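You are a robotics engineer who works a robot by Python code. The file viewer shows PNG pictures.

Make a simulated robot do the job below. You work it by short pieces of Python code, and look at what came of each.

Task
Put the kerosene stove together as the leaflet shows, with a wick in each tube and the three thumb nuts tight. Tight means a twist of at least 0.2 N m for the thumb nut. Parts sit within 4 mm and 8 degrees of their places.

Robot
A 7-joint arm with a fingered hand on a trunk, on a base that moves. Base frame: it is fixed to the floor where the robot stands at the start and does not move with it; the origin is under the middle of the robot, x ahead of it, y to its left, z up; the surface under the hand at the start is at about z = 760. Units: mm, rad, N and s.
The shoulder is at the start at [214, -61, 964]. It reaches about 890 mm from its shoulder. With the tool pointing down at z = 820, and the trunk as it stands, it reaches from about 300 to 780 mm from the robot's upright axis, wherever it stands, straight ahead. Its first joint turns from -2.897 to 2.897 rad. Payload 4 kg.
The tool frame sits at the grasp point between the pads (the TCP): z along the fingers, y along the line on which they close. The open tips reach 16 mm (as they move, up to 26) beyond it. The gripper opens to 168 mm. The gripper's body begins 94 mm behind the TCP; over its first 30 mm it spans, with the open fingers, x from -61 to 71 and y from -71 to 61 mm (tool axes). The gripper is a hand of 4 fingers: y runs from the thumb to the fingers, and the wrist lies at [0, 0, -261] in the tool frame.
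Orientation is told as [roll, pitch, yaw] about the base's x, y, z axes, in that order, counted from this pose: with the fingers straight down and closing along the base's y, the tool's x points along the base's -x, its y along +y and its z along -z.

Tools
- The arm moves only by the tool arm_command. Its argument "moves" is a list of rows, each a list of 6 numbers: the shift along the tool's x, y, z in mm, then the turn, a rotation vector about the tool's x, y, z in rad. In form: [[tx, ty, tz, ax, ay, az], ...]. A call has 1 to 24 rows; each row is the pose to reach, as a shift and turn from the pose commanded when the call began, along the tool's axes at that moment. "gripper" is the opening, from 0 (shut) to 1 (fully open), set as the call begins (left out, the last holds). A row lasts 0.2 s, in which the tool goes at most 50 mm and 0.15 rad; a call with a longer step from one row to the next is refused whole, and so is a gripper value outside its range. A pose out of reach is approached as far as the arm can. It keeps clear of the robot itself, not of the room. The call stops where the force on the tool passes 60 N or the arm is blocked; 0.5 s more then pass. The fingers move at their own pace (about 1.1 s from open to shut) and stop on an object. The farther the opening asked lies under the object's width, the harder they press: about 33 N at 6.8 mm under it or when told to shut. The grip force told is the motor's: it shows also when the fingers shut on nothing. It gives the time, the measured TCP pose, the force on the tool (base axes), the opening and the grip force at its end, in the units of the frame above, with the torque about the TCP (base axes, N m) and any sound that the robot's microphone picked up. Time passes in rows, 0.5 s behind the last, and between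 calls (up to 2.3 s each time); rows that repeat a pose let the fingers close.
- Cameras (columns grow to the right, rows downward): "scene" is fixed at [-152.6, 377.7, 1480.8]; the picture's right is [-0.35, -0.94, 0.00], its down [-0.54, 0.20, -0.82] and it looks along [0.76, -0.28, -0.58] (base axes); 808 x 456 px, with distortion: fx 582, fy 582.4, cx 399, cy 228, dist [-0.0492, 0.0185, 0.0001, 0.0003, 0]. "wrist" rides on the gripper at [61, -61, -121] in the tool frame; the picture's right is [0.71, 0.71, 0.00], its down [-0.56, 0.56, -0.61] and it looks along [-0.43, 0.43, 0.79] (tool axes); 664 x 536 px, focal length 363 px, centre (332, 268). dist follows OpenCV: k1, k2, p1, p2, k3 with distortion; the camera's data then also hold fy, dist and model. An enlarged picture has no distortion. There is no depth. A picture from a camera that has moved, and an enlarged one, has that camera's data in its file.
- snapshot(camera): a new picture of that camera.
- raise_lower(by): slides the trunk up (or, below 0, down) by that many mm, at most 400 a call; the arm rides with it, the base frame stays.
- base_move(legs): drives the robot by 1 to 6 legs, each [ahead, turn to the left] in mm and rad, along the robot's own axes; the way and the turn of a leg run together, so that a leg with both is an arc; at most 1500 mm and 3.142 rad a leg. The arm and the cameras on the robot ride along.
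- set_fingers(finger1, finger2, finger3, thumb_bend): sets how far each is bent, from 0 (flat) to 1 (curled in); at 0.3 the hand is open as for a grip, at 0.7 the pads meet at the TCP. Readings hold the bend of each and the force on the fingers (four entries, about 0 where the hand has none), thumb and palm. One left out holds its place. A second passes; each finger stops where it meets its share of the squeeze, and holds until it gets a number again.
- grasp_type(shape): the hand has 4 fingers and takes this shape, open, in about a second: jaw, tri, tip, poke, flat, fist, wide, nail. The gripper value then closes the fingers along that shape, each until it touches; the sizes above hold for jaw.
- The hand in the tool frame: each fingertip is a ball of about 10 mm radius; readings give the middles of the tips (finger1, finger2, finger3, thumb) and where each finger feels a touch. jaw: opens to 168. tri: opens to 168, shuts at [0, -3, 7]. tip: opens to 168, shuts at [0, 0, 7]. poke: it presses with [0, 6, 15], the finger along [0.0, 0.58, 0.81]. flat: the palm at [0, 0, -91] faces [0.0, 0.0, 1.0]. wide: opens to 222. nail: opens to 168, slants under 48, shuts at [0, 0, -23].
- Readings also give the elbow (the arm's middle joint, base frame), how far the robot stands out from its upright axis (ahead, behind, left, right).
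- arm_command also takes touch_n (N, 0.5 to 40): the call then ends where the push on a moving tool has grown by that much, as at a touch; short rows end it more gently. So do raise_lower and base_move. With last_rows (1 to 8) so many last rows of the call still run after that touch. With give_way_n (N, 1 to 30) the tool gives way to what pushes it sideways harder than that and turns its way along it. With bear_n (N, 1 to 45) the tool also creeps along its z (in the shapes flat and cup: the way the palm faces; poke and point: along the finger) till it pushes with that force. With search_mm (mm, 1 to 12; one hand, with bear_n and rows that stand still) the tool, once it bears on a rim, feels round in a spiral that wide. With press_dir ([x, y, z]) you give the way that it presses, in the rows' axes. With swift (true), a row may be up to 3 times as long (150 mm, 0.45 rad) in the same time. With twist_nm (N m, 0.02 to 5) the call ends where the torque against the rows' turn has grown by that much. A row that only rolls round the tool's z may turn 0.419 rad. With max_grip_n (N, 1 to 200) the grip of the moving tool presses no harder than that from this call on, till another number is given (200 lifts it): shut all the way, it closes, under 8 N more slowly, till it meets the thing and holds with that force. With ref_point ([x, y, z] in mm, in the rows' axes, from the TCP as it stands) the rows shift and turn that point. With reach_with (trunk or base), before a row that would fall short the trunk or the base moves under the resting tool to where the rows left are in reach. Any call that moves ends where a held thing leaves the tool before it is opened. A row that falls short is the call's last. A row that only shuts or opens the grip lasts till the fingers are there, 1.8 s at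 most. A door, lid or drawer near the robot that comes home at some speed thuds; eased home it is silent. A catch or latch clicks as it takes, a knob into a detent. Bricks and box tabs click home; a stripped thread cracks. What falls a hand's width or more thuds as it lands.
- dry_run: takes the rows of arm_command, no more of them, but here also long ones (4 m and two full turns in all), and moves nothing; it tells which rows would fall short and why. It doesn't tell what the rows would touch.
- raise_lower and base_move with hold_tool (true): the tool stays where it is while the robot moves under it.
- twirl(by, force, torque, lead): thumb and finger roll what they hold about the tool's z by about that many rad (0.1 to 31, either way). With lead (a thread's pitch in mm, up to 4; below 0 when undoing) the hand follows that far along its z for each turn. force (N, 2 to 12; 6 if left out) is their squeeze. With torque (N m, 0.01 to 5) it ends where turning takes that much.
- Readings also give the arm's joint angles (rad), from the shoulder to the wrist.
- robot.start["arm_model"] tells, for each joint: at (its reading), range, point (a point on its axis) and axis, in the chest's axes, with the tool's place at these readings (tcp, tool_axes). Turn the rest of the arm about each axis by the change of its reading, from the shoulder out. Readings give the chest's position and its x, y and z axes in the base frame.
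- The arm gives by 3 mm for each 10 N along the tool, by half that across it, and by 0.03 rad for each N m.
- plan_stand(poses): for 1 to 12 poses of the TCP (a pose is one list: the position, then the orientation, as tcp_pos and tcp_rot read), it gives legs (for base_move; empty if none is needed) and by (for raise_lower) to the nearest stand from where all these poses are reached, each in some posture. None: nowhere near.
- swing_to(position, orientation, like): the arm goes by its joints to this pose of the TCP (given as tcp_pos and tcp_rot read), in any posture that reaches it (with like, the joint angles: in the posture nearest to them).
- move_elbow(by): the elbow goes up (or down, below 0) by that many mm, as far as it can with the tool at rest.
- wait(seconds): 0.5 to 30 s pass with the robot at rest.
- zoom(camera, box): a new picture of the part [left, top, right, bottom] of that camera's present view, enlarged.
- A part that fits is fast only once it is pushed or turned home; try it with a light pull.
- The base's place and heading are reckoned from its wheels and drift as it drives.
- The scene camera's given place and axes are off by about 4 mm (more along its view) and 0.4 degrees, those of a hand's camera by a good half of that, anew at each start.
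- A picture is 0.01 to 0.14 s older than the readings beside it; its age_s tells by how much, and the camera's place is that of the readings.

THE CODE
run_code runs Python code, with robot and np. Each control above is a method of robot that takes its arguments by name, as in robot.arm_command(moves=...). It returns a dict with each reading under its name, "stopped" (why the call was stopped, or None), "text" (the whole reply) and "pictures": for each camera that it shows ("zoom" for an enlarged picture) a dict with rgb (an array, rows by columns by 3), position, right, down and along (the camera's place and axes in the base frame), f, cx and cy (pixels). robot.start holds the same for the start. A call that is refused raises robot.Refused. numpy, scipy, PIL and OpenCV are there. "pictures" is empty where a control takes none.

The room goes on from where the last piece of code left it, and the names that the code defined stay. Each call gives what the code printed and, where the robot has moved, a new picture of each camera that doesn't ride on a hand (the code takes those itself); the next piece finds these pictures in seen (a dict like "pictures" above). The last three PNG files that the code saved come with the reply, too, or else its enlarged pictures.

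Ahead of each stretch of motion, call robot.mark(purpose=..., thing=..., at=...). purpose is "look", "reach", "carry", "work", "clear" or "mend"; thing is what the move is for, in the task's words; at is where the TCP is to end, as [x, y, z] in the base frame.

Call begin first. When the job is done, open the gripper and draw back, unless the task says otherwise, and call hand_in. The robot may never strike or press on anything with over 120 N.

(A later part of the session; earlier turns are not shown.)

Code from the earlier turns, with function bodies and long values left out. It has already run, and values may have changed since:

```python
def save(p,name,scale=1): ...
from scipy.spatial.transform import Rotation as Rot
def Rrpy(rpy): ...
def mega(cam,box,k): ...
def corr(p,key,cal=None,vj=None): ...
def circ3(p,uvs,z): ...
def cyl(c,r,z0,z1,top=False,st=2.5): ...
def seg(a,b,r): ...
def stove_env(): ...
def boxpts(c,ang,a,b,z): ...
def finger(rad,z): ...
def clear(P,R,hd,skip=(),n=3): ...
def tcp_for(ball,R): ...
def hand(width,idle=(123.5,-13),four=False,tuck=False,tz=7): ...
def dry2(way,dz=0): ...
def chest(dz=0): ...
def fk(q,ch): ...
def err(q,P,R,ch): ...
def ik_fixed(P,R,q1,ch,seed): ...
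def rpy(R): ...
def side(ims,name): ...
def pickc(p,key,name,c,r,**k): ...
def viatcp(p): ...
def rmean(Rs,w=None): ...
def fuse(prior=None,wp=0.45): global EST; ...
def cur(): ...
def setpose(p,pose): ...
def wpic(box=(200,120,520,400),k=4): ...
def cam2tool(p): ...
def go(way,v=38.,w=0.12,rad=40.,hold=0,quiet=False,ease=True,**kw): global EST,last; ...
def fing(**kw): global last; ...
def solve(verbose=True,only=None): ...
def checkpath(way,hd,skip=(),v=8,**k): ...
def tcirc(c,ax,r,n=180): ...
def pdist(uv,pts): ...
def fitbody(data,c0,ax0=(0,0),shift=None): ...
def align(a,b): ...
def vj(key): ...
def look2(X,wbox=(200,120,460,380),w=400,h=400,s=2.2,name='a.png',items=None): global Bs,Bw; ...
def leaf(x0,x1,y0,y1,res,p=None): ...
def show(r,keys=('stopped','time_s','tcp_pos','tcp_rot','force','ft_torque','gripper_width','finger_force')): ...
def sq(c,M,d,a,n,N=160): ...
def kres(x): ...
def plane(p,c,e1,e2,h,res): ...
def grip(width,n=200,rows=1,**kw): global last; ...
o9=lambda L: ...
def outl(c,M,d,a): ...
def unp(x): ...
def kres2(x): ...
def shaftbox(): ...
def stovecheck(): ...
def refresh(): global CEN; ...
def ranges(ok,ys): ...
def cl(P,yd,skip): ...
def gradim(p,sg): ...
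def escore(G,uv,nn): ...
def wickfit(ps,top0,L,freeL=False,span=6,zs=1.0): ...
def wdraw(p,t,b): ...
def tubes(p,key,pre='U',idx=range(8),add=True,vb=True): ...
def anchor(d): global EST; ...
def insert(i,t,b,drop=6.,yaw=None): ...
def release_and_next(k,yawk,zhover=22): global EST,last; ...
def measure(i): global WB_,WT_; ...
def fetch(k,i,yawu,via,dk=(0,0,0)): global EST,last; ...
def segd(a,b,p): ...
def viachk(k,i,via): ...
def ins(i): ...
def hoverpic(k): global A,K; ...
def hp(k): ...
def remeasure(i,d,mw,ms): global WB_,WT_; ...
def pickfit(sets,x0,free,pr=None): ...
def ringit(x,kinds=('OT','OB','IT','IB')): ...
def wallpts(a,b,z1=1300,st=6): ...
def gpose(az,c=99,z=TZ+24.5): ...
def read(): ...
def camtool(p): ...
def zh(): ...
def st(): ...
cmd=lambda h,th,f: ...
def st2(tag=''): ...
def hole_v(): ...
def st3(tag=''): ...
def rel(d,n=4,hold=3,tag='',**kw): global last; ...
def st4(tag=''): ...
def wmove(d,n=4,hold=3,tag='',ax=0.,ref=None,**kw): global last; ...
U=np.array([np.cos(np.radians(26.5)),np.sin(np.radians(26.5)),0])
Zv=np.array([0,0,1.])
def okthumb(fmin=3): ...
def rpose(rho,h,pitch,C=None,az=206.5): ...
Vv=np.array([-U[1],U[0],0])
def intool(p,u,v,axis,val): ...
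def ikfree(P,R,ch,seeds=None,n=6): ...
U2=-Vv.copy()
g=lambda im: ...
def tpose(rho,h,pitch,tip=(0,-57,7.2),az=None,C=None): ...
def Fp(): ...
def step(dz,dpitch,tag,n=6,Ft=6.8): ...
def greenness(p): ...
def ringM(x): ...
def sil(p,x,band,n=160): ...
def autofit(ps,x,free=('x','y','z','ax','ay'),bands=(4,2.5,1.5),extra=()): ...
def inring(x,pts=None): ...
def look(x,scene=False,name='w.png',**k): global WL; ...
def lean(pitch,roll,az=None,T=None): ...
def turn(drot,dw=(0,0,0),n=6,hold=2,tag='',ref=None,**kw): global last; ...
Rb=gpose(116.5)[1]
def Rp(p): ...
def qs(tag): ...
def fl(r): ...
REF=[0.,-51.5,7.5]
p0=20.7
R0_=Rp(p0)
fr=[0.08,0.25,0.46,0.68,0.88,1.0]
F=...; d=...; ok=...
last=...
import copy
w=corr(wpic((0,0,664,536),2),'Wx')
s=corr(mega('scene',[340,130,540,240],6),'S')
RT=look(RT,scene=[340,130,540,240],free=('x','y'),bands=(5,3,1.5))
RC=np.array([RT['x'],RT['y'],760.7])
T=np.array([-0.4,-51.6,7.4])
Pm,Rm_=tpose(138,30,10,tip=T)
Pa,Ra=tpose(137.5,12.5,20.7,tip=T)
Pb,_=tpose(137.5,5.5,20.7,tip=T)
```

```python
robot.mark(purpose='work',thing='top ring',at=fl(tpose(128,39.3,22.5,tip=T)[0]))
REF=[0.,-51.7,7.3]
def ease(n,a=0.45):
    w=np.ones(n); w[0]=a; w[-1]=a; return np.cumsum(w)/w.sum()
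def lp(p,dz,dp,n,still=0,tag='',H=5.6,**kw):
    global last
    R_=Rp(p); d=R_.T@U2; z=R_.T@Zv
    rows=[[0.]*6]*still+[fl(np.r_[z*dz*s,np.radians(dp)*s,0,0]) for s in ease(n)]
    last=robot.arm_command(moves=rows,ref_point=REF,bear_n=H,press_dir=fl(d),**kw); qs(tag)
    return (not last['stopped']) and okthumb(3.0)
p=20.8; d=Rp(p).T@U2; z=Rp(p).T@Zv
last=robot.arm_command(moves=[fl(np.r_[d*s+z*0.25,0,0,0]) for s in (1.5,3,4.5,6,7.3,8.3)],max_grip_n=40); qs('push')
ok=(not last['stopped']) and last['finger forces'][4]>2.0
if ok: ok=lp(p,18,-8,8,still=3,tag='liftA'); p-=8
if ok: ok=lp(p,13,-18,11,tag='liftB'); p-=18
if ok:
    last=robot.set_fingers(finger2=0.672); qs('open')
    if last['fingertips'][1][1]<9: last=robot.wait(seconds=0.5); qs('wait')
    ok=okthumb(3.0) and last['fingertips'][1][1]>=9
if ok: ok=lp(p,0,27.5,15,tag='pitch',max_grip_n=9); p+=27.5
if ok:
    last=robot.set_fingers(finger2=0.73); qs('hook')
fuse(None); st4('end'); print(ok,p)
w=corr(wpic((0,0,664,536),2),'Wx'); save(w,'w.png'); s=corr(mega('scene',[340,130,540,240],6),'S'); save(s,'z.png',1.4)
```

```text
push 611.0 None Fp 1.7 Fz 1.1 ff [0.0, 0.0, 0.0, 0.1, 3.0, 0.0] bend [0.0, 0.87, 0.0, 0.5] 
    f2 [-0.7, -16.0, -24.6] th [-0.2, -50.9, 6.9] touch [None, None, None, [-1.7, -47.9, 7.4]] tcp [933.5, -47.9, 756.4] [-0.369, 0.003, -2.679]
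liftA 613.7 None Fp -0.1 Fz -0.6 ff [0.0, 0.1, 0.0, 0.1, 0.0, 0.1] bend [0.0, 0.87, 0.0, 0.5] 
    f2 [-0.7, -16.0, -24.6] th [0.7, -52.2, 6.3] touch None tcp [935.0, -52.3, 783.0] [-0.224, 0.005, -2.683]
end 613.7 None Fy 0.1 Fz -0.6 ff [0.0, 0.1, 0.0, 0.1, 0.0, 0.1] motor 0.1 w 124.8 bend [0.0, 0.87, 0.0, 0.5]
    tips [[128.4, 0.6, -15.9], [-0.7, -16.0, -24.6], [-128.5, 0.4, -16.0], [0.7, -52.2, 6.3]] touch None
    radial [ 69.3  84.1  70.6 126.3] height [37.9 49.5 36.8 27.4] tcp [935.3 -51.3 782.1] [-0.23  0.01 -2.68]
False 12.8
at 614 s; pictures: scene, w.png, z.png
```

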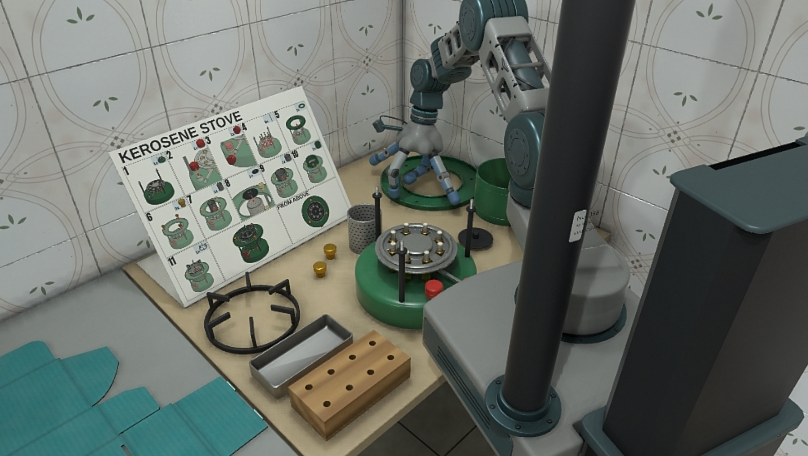

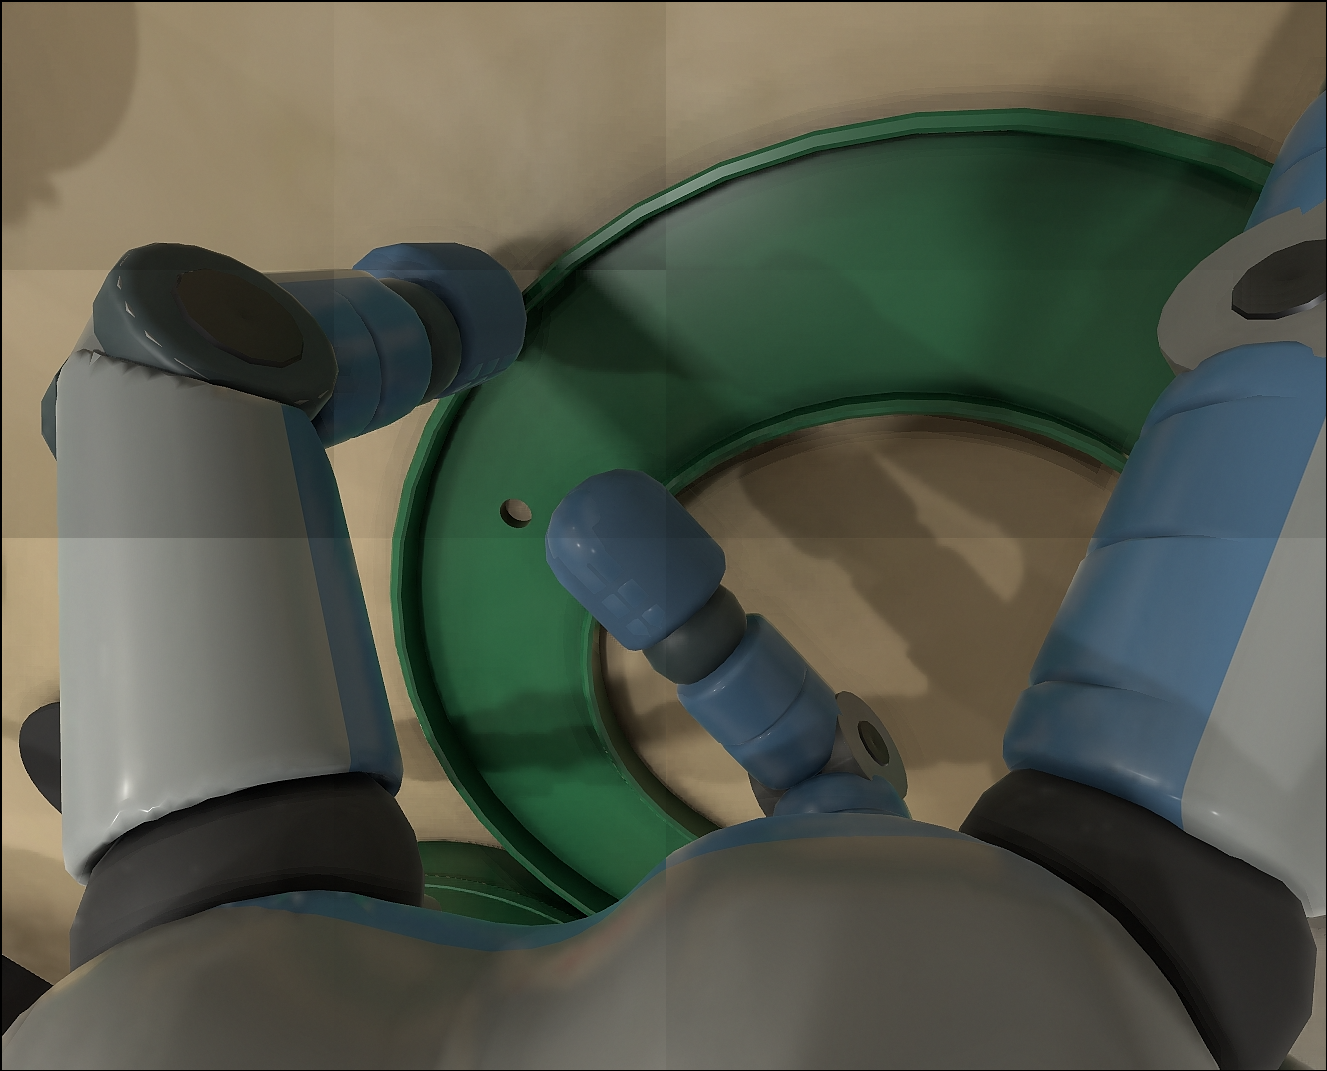

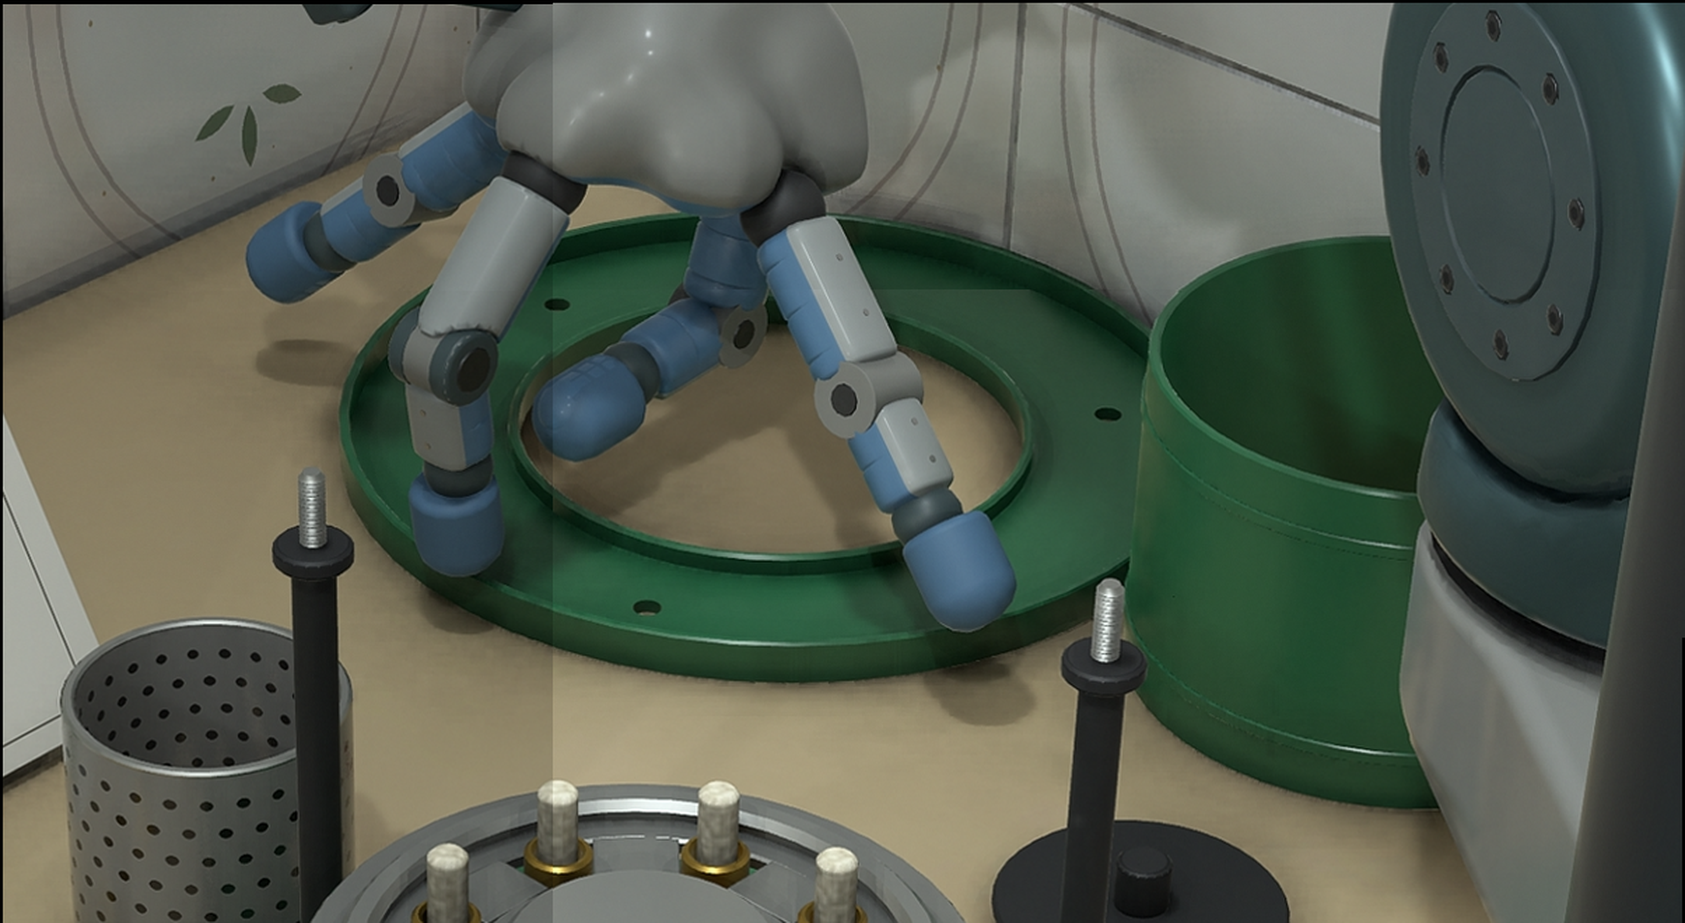

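```python
RT=look(RT,scene=[340,130,540,240],free=('x','y'),bands=(4,2.5,1.5))
RC=np.array([RT['x'],RT['y'],760.7]); print('u,v',RC@U,RC@Vv)
T=np.array([0.3,-52,6.8])
Pm,Rm_=tpose(136.5,24,16,tip=T); Pa,Ra=tpose(136.5,11.5,21.3,tip=T); Pb,_=tpose(136.5,6,21.3,tip=T)
robot.mark(purpose='mend',thing='top ring',at=fl(Pb))
go([(Pm,Rm_),(Pa,Ra)],v=10,w=0.07,rad=6); st4('over')
go([(Pb,Ra)],v=0.6,ease=False,touch_n=2.0); st4('down')
def contact():
    t=last.get('touch'); 
    if not t or not t[3]: return None
    R_=Rrpy(last['tcp_rot']); v=R_@(np.array(t[3])-np.array(last['fingertips'][3]))
    return np.array([v@U2,v@U,v[2]]).round(1)
print(contact())
```

```text
[90, 164] {'x': (967.096, 0.055), 'y': (-117.435, 0.045)} rms 0.47
tips (rho,h) [(146.5, 38.3), (83.3, 50.0), (145.4, 37.4), (125.6, 28.1)] delta 13.0 roll 0.2 tilt 0.2 lowest -1.2
u,v 813.0881189117039 -536.6121850507648
est [927.62 -41.59 759.13] [-0.369, -0.006, -2.676] stopped=None | time_s=615.0 | force=[-0.7, 0.0, -0.6] | ft_torque=[-0.01, 0.03, 0.02] | gripper_width=124.7 | finger_force=0.1
over 615.0 None Fy -0.3 Fz -0.6 ff [0.0, 0.0, 0.0, 0.1, 0.0, 0.1] motor 0.1 w 124.7 bend [0.0, 0.87, 0.0, 0.5]
    tips [[128.4, 0.6, -15.9], [-0.7, -16.0, -24.6], [-128.5, 0.4, -16.0], [-0.2, -52.2, 6.3]] touch None
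    radial [ 79.6  91.5  78.9 136.4] height [12.8 27.6 14.4 11.9] tcp [927.6 -41.6 759.1] [-0.37 -0.01 -2.68]
est [927.39 -40.59 756.16] [-0.378, 0.001, -2.675] stopped=stopped in row 6: the force on the tool changed by as much a | time_s=616.6 | force=[0.4, -0.6, 0.7] | ft_torque=[0.02, 0.02, 0.01] | gripper_width=124.7 | finger_force=0.3
down 616.6 stopped in row 6: the force on the tool changed by Fy 0.7 Fz 0.7 ff [0.0, 0.0, 0.1, 0.1, 0.8, 0.0] motor 0.3 w 124.7 bend [0.0, 0.87, 0.0, 0.5]
    tips [[128.4, 0.6, -15.9], [-0.7, -16.0, -24.6], [-128.5, 0.4, -16.0], [0.2, -50.7, 6.8]] touch [None, None, None, [0.4, -49.5, 15.4]]
    radial [ 80.6  92.3  79.7 136.1] height [10.7 24.7 10.5  8.3] tcp [927.4 -40.6 756.2] [-0.38  0.   -2.67]
[-2.1  0.2 -8.4]
at 617 s; pictures: scene, w.png, z.png
```

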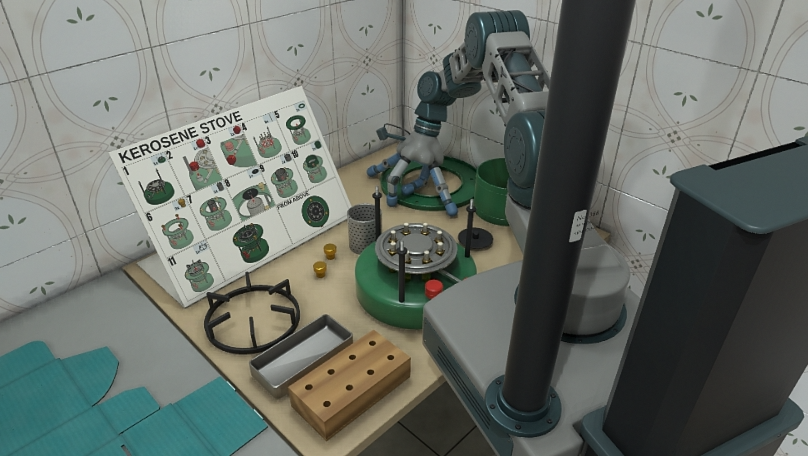

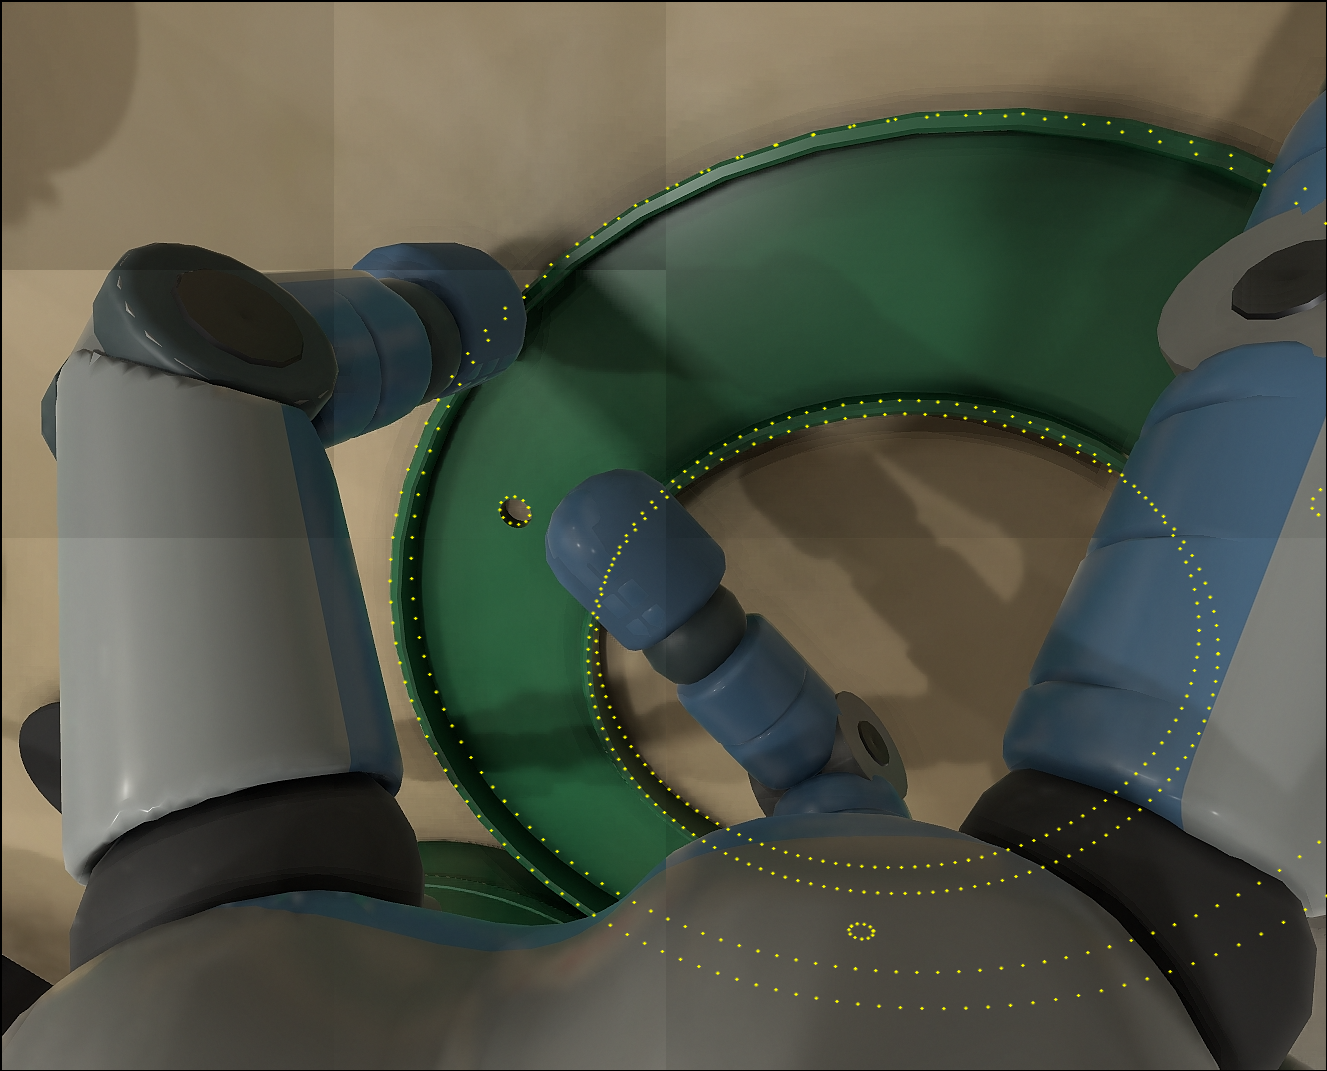

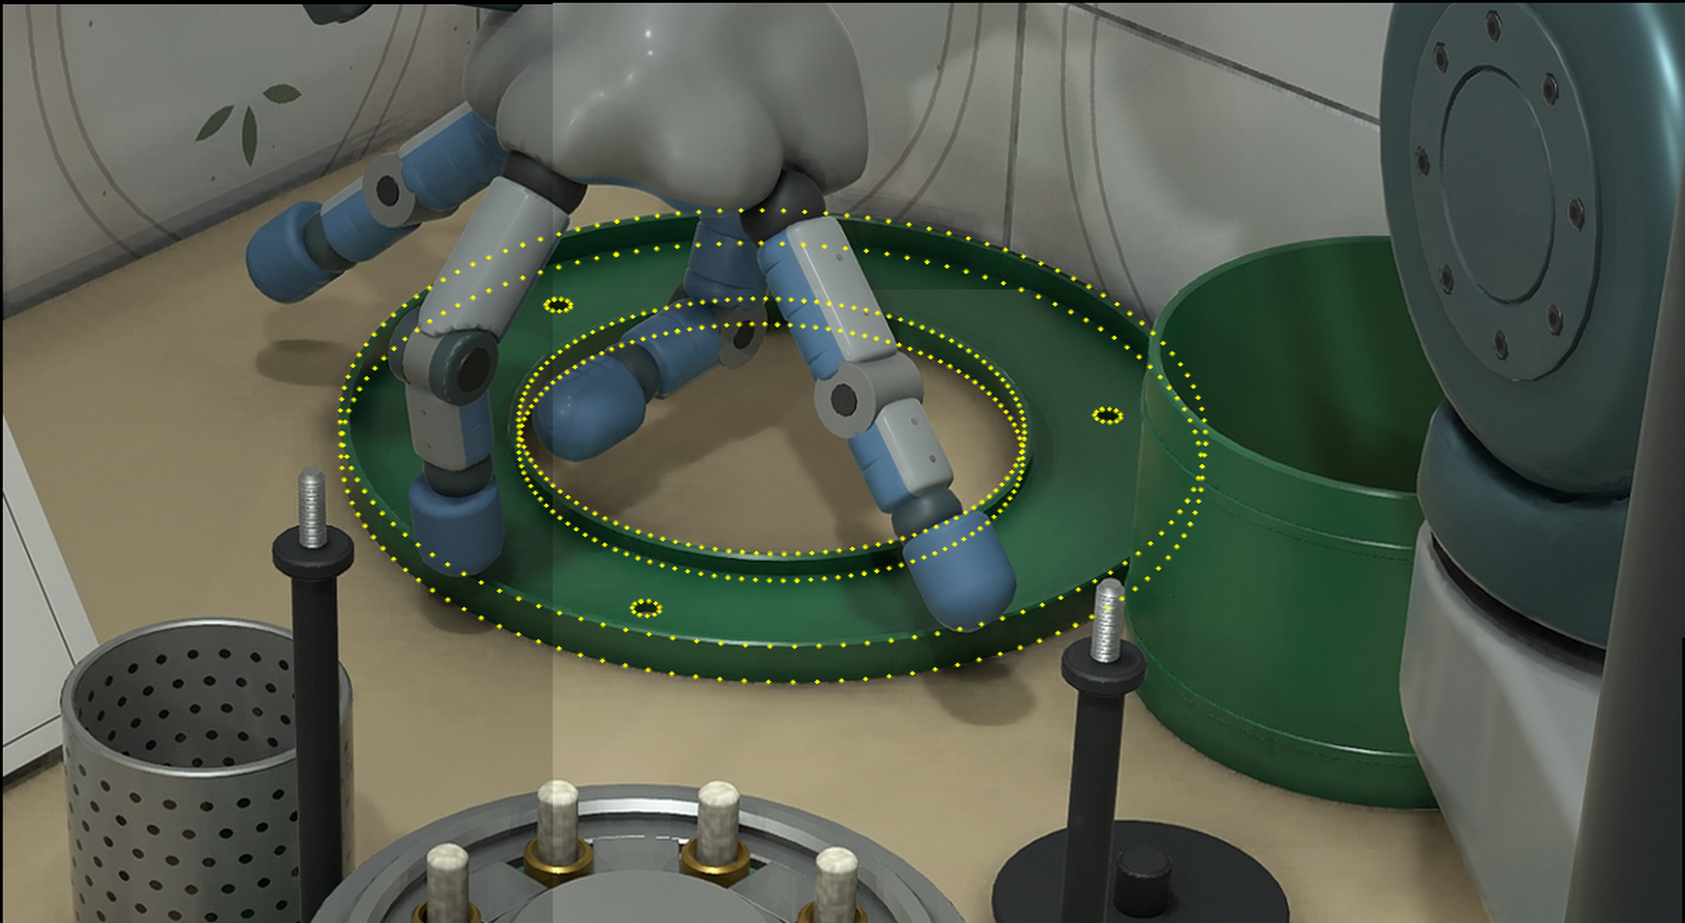

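```python
robot.mark(purpose='work',thing='top ring',at=fl(tpose(128,35,20,tip=T)[0]))
p=21.3; d=Rp(p).T@U2; z=Rp(p).T@Zv
last=robot.arm_command(moves=[fl(np.r_[d*s,0,0,0]) for s in (1.5,3,4.5,6,7.5,8.7,9.5,9.5,9.5,9.5)],max_grip_n=40); qs('push'); print(contact())
e=float(np.clip((7.0-Fp())/1.2,0,3.5))
last=robot.arm_command(moves=[fl(np.r_[d*e*s,0,0,0]) for s in (.4,.75,1,1,1,1)]); qs('push2 %.1f'%e); print(contact())
fuse(None); st4('')
```

```text
push 619.1 None Fp 2.5 Fz 0.6 ff [0.0, 0.0, 0.0, 0.1, 3.2, 0.0] bend [0.0, 0.87, 0.0, 0.5] 
    f2 [-0.7, -16.0, -24.6] th [0.2, -50.7, 6.8] touch [None, None, None, [0.4, -47.6, 4.2]] tcp [931.3, -47.9, 756.2] [-0.375, 0.001, -2.676]
[3.8 0.2 1.3]
push2 3.5 620.9 None Fp 6.1 Fz 1.8 ff [0.0, 0.1, 0.0, 0.0, 8.2, 0.0] bend [0.0, 0.87, 0.0, 0.49] 
    f2 [-0.7, -16.0, -24.6] th [0.3, -51.9, 6.1] touch [None, None, None, [-0.8, -48.8, 2.4]] tcp [933.0, -49.8, 755.7] [-0.375, 0.0, -2.67]
[ 4.2 -1.1  2.3]
 620.9 None Fy -6.1 Fz 1.8 ff [0.0, 0.1, 0.0, 0.0, 8.2, 0.0] motor 3.9 w 124.8 bend [0.0, 0.87, 0.0, 0.49]
    tips [[128.4, 0.6, -15.9], [-0.7, -16.0, -24.6], [-128.5, 0.4, -16.0], [0.3, -51.9, 6.1]] touch [None, None, None, [-0.8, -48.8, 2.4]]
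    radial [ 72.1  83.3  70.1 127.9] height [10.4 24.5 10.4  9. ] tcp [932.3 -48.3 755.9] [-0.37  0.   -2.67]
at 621 s; pictures: scene
```

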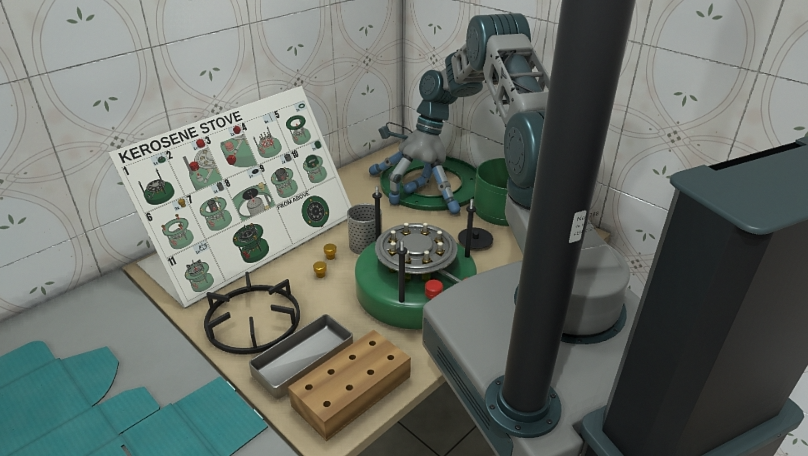

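```python
REF=[0.,-51.3,6.6]
def Hest(): return 0.5*(Fp()+last['finger forces'][4]-0.8)
def sp(dz,dp,n,tag,ff=0.,Ht=7.3,**kw):
    global last,p
    R_=Rp(p); d=R_.T@U2; z=R_.T@Zv
    c=float(np.clip((Ht-Hest())/1.1,-1.5,1.8))+ff
    sc=np.minimum(1,np.arange(1,n+1)/2.) if c>0 else ease(n)
    rows=[fl(np.r_[z*dz*s+d*c*k,np.radians(dp)*s,0,0]) for s,k in zip(ease(n,0.6),sc)]
    last=robot.arm_command(moves=rows,ref_point=REF,**kw); p+=dp; qs(tag+' c=%.1f'%c); print('     contact',contact())
    return (not last['stopped']) and okthumb(3.0)
ok=sp(7,-5,5,'l1',ff=0.5)
if ok: ok=sp(10,-8,6,'l2',ff=0.4)
if ok: ok=sp(11,-10,7,'l3',ff=0.5)
if ok:
    last=robot.set_fingers(finger2=0.675); qs('open')
    if last['fingertips'][1][1]<9: last=robot.wait(seconds=0.5); qs('wait')
    ok=okthumb(3.0) and last['fingertips'][1][1]>=9
if ok: ok=sp(0,11,7,'f1',ff=-0.4)
if ok: ok=sp(0,11,7,'f2',ff=-0.4,max_grip_n=9)
if ok:
    last=robot.set_fingers(finger2=0.73); qs('hook')
fuse(None); st4('end'); print(ok,p)
w=corr(wpic((0,0,664,536),2),'Wx'); save(w,'w.png'); s=corr(mega('scene',[340,130,540,240],6),'S'); save(s,'z.png',1.4)
```

```text
l1 c=1.0 622.3 None Fp 9.2 Fz -0.9 ff [0.0, 0.0, 0.0, 0.0, 8.7, 0.1] bend [0.0, 0.87, 0.0, 0.48] 
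    f2 [-0.7, -16.0, -24.6] th [0.2, -52.2, 4.9] touch [None, None, None, [0.5, -49.3, 3.1]] tcp [933.6, -50.4, 767.0] [-0.288, -0.004, -2.679]
     contact [3.3 0.3 0.9]
l2 c=-0.7 623.9 None Fp 8.2 Fz -1.6 ff [0.1, 0.1, 0.0, 0.0, 7.9, 0.1] bend [0.0, 0.87, 0.0, 0.49] 
    f2 [-0.7, -16.0, -24.6] th [-0.2, -51.2, 6.0] touch [None, None, None, [0.1, -48.7, 6.4]] tcp [933.2, -49.5, 783.0] [-0.146, -0.004, -2.673]
     contact [ 2.4  0.3 -0.8]
l3 c=0.2 625.8 None Fp 7.1 Fz -1.5 ff [0.1, 0.1, 0.0, 0.0, 6.8, 0.1] bend [0.0, 0.87, 0.0, 0.49] 
    f2 [-0.7, -16.0, -24.6] th [-0.2, -51.2, 6.0] touch [None, None, None, [0.0, -46.4, 6.1]] tcp [934.0, -50.8, 805.2] [0.027, -0.004, -2.675]
     contact [4.8 0.2 0. ]
open 627.1 None Fp 7.4 Fz -1.1 ff [0.0, 0.0, 0.1, 0.0, 6.9, 0.0] bend [0.0, 0.68, 0.0, 0.49] 
    f2 [-0.9, 13.8, 5.4] th [-0.2, -51.2, 6.0] touch [None, None, None, [-0.1, -47.2, 6.2]] tcp [933.9, -50.8, 805.3] [0.027, -0.004, -2.675]
f1 c=0.1 629.0 None Fp 8.8 Fz -0.5 ff [0.0, 0.1, 0.0, 0.0, 8.4, 0.0] bend [0.0, 0.67, 0.0, 0.5] 
    f2 [0.3, 16.0, 6.4] th [-0.2, -51.2, 6.0] touch [None, None, None, [0.5, -46.8, 5.7]] tcp [933.5, -52.1, 793.0] [-0.164, -0.002, -2.673]
     contact [ 4.4  0.7 -0.4]
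f2 c=-1.2 630.8 None Fp 8.4 Fz -0.7 ff [0.0, 0.0, 0.0, 0.0, 8.2, 0.1] bend [0.0, 0.67, 0.0, 0.5] 
    f2 [0.3, 16.0, 6.4] th [0.4, -49.0, 6.2] touch [None, None, None, [0.1, -46.3, 5.5]] tcp [933.0, -49.3, 783.9] [-0.352, 0.004, -2.671]
     contact [ 2.8 -0.3 -0.3]
hook 631.6 None Fp 8.0 Fz -0.4 ff [0.1, 2.0, 0.0, 0.0, 8.8, 0.0] bend [0.0, 0.69, 0.0, 0.5] 
    f2 [0.1, 10.9, 5.6] th [0.4, -49.0, 6.2] touch [None, [0.3, 4.7, 1.8], None, [-0.1, -46.9, 5.1]] tcp [932.8, -49.5, 783.7] [-0.355, 0.005, -2.671]
end 631.6 None Fy -8.0 Fz -0.4 ff [0.1, 2.0, 0.0, 0.0, 8.8, 0.0] motor 5.3 w 127.4 bend [0.0, 0.69, 0.0, 0.5]
    tips [[130.3, -0.3, -18.7], [0.1, 10.9, 5.6], [-130.2, 0.4, -19.5], [0.4, -49.0, 6.2]] touch [None, [0.3, 4.7, 1.8], None, [-0.1, -46.9, 5.1]]
    radial [ 71.7  68.7  69.1 125.1] height [41.9 14.5 41.  34.7] tcp [932.5 -48.6 783.7] [-0.35  0.01 -2.67]
True 20.3
at 632 s; pictures: scene, w.png, z.png
```

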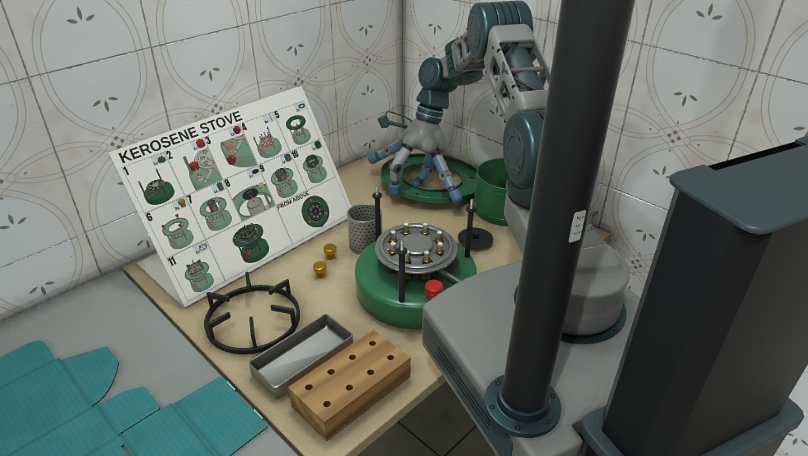

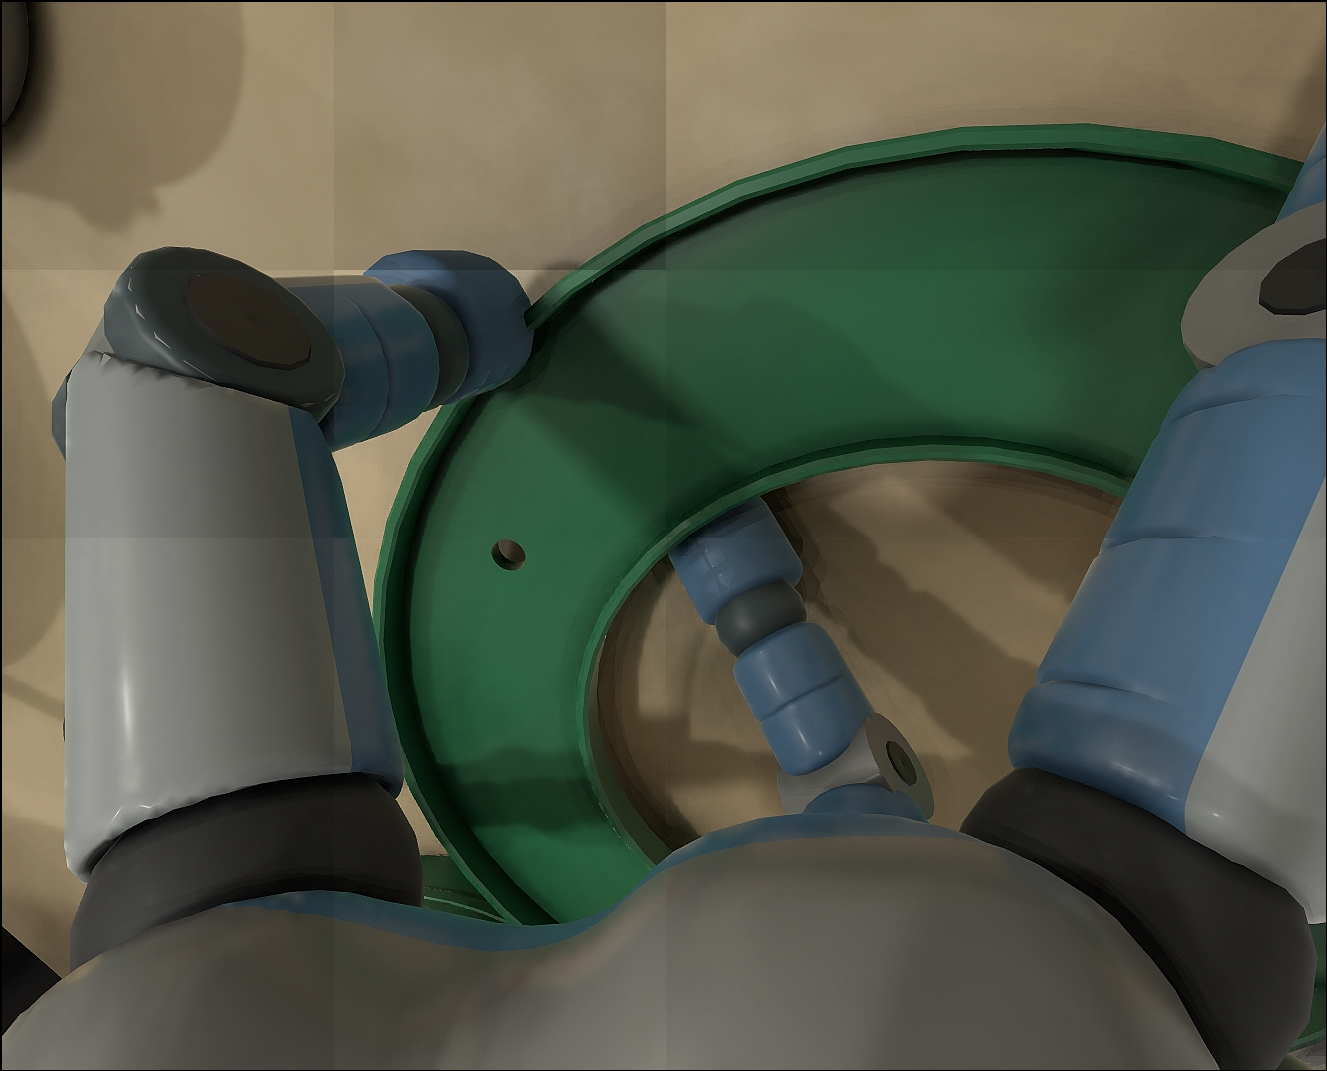

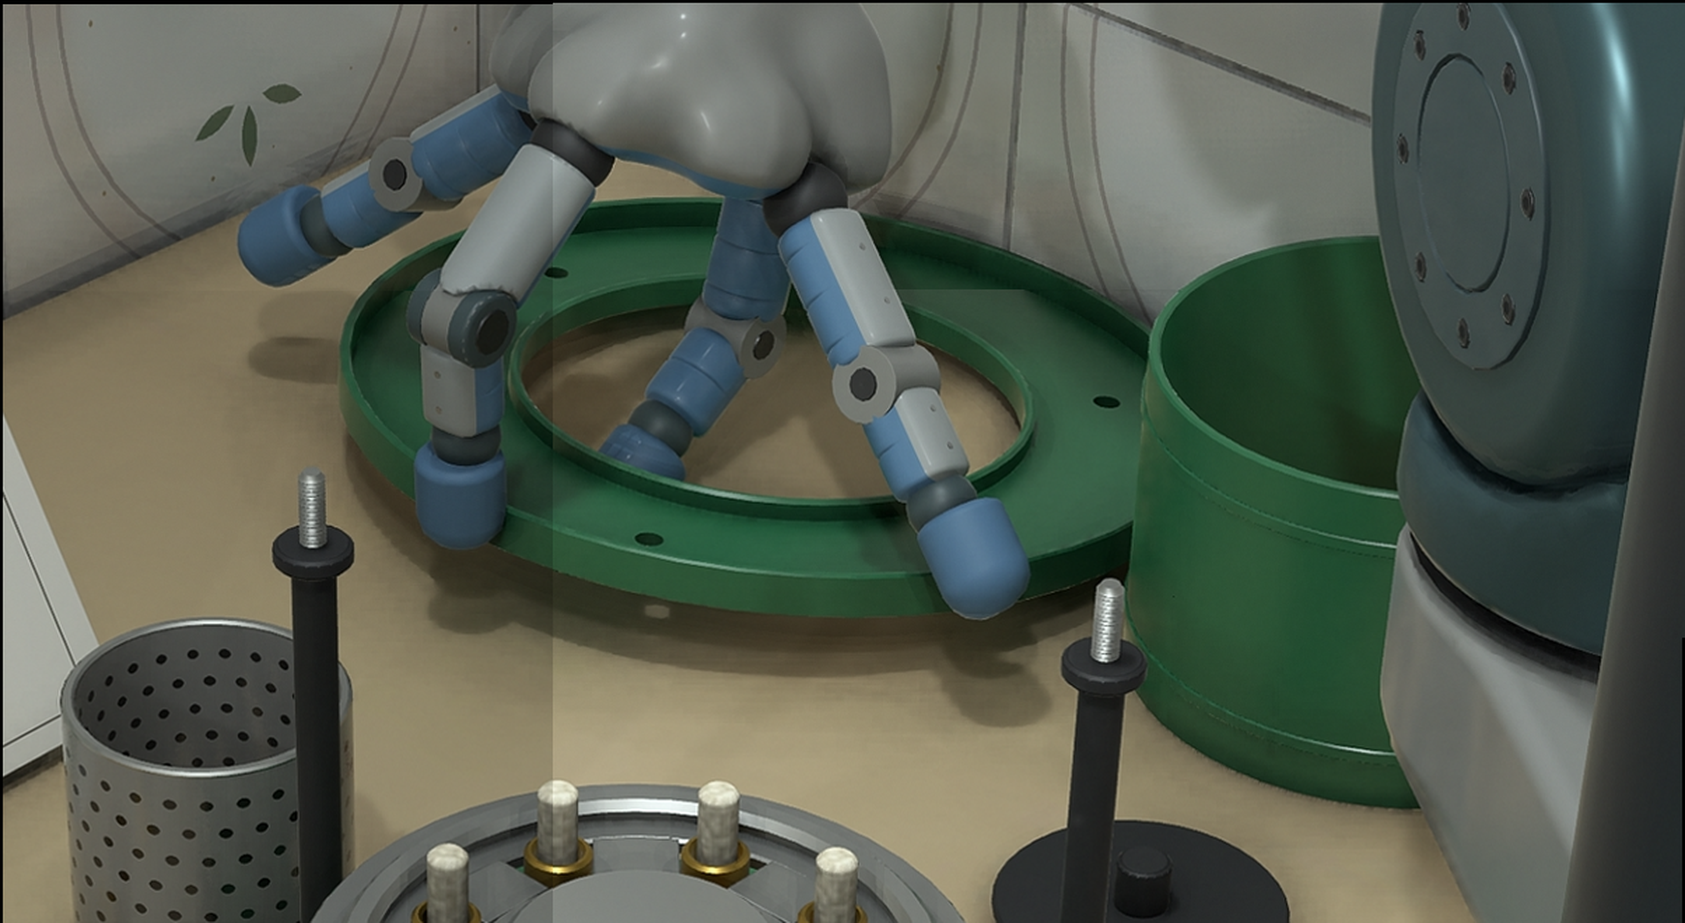

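```python
th=np.radians(5.7)
ax_=np.cross(Vv,Zv)*th   # near (+Vv) side up
RT.update(ax=ax_[0],ay=ax_[1],z=760+124.7*np.sin(th))
RT=look(RT,scene=[340,130,540,240],bands=(6,4,2.5,1.5))
print(RT)
r=robot.snapshot(camera='wrist'); print(r['text'])
```

```text
[82, 139] {'x': (967.999, 0.07), 'y': (-117.03, 0.042), 'z': (771.649, 0.053), 'ax': (0.091, 0.001), 'ay': (0.041, 0.001)} rms 0.38
tips (rho,h) [(149.0, 22.6), (68.7, -3.8), (149.7, 23.1), (126.9, 10.7)] delta 14.6 roll 0.0 tilt 5.7 lowest -1.4
{'x': np.float64(967.9989276337917), 'y': np.float64(-117.03027195601076), 'z': np.float64(771.6487306824836), 'Ro': 124.7, 'Ri': 73.1, 'ho': 11.5, 'hi': 8.7, 'w': np.float64(2.1363322959894058), 't': 3.0, 'Rh': 100.0, 'yaw': 0.306, 'ax': np.float64(0.09076208232878209), 'ay': np.float64(0.040595655208927196)}
taken
at 632 s; pictures: w.png, z.png
```

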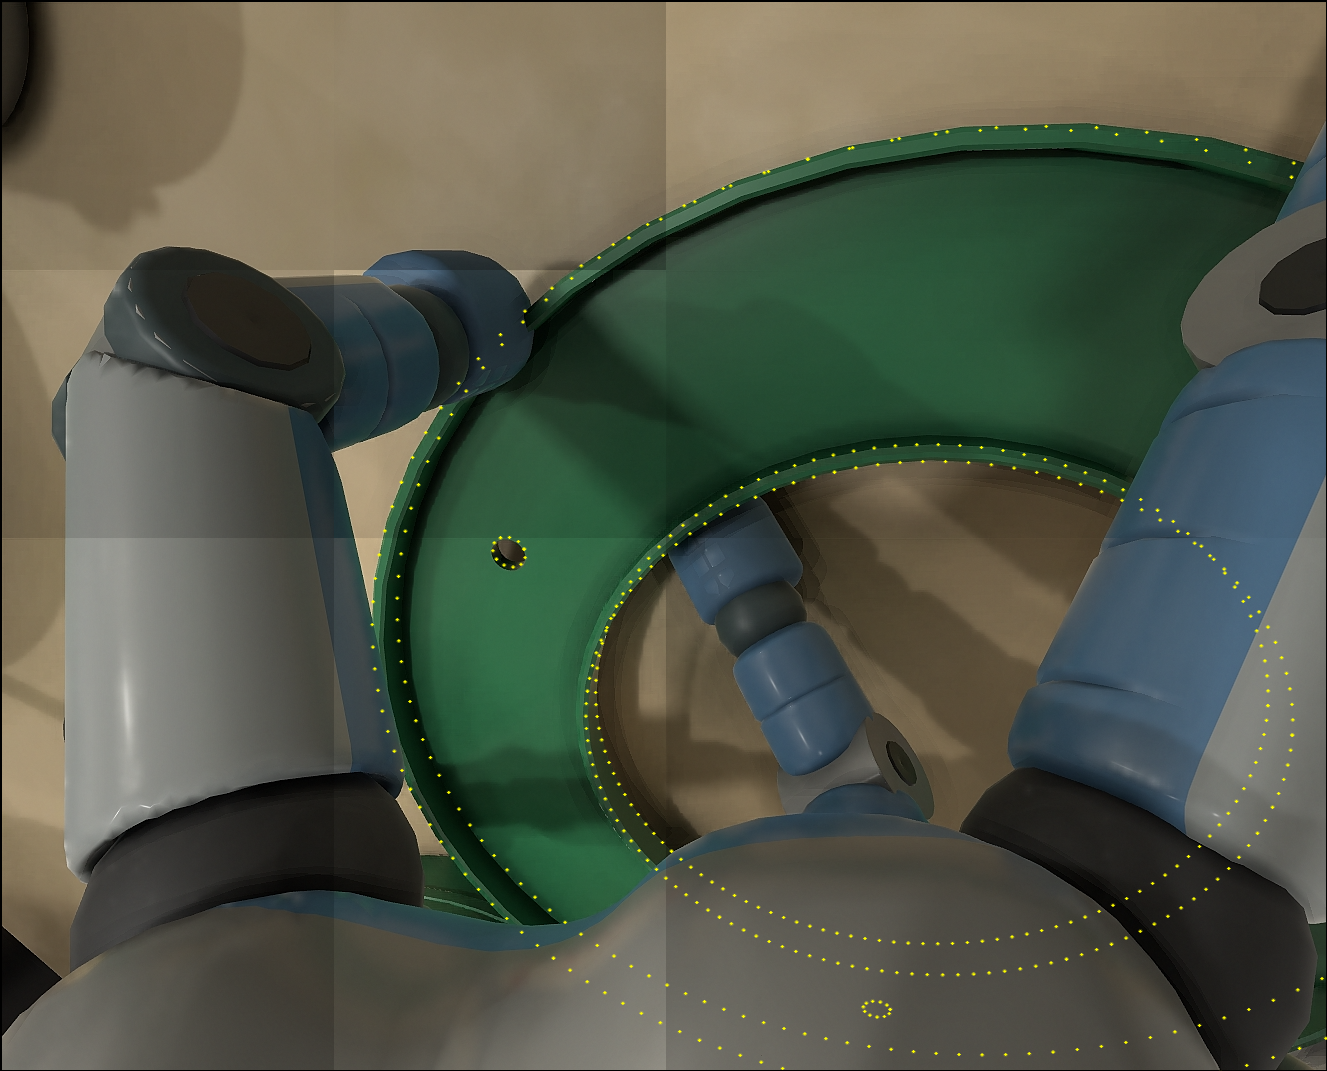

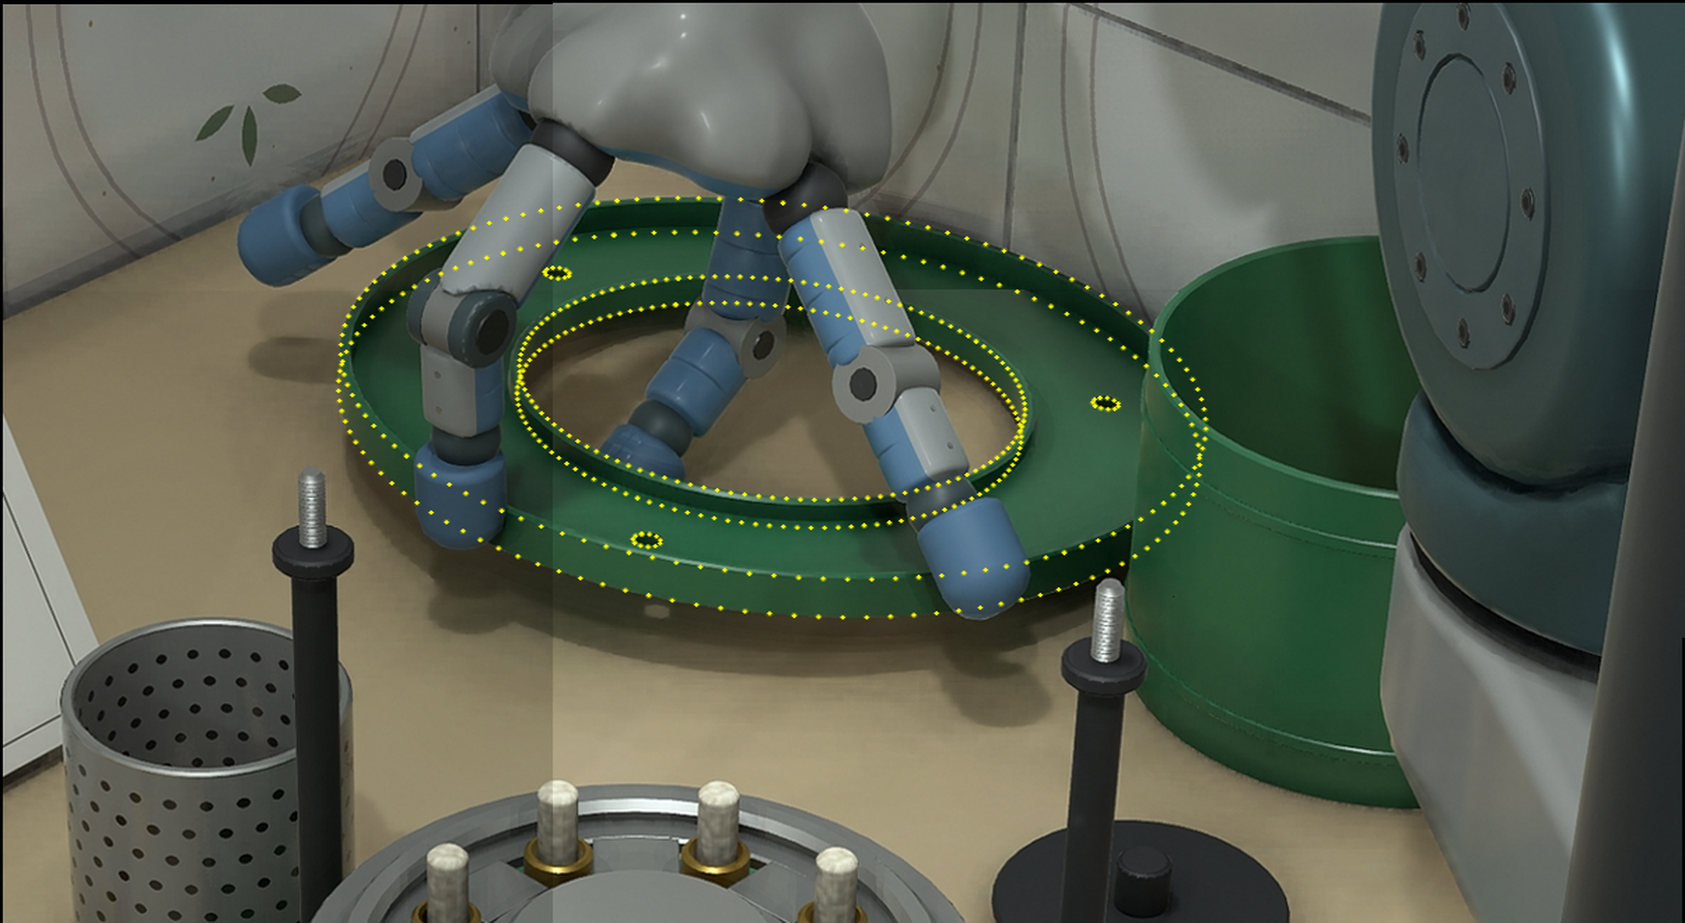

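```python
def mv(dw,dp=0,n=4,tag='',ref=None,hold=0,**kw):
    global last,p
    R_=Rp(p); r=np.r_[R_.T@np.array(dw,float),np.radians(dp),0,0]
    rows=[fl(r*s) for s in (ease(n,0.6) if n>2 else np.arange(1,n+1)/n)]+[fl(r)]*hold
    if ref is not None: kw['ref_point']=fl(ref)
    last=robot.arm_command(moves=rows,**kw); p+=dp; qs(tag)
robot.mark(purpose='work',thing='top ring',at=fl(cur()[0]+25*Vv+3*Zv))
mv(9*Vv+1.0*Zv,n=5,tag='off',hold=2)
fuse(None)
RT['x']+=3*Vv[0]; RT['y']+=3*Vv[1]
RT=look(RT,scene=[340,130,540,240],bands=(6,4,2.5,1.5))
```

```text
off 633.1 None Fp -0.1 Fz 0.3 ff [0.0, 4.1, 0.0, 0.0, 3.4, 0.1] bend [0.0, 0.68, 0.0, 0.51] 
    f2 [-0.2, 14.2, 7.2] th [0.1, -45.8, 6.0] touch [None, [0.1, 9.1, 1.9], None, [-0.1, -41.9, 3.5]] tcp [929.4, -44.7, 784.3] [-0.354, 0.004, -2.676]
[87, 142] {'x': (968.023, 0.069), 'y': (-117.068, 0.042), 'z': (771.972, 0.051), 'ax': (0.094, 0.001), 'ay': (0.042, 0.001)} rms 0.4
tips (rho,h) [(151.3, 22.8), (70.9, -5.9), (152.4, 23.3), (128.7, 10.2)] delta 14.4 roll 0.0 tilt 5.9 lowest -1.5
at 633 s; pictures: scene, w.png, z.png
```

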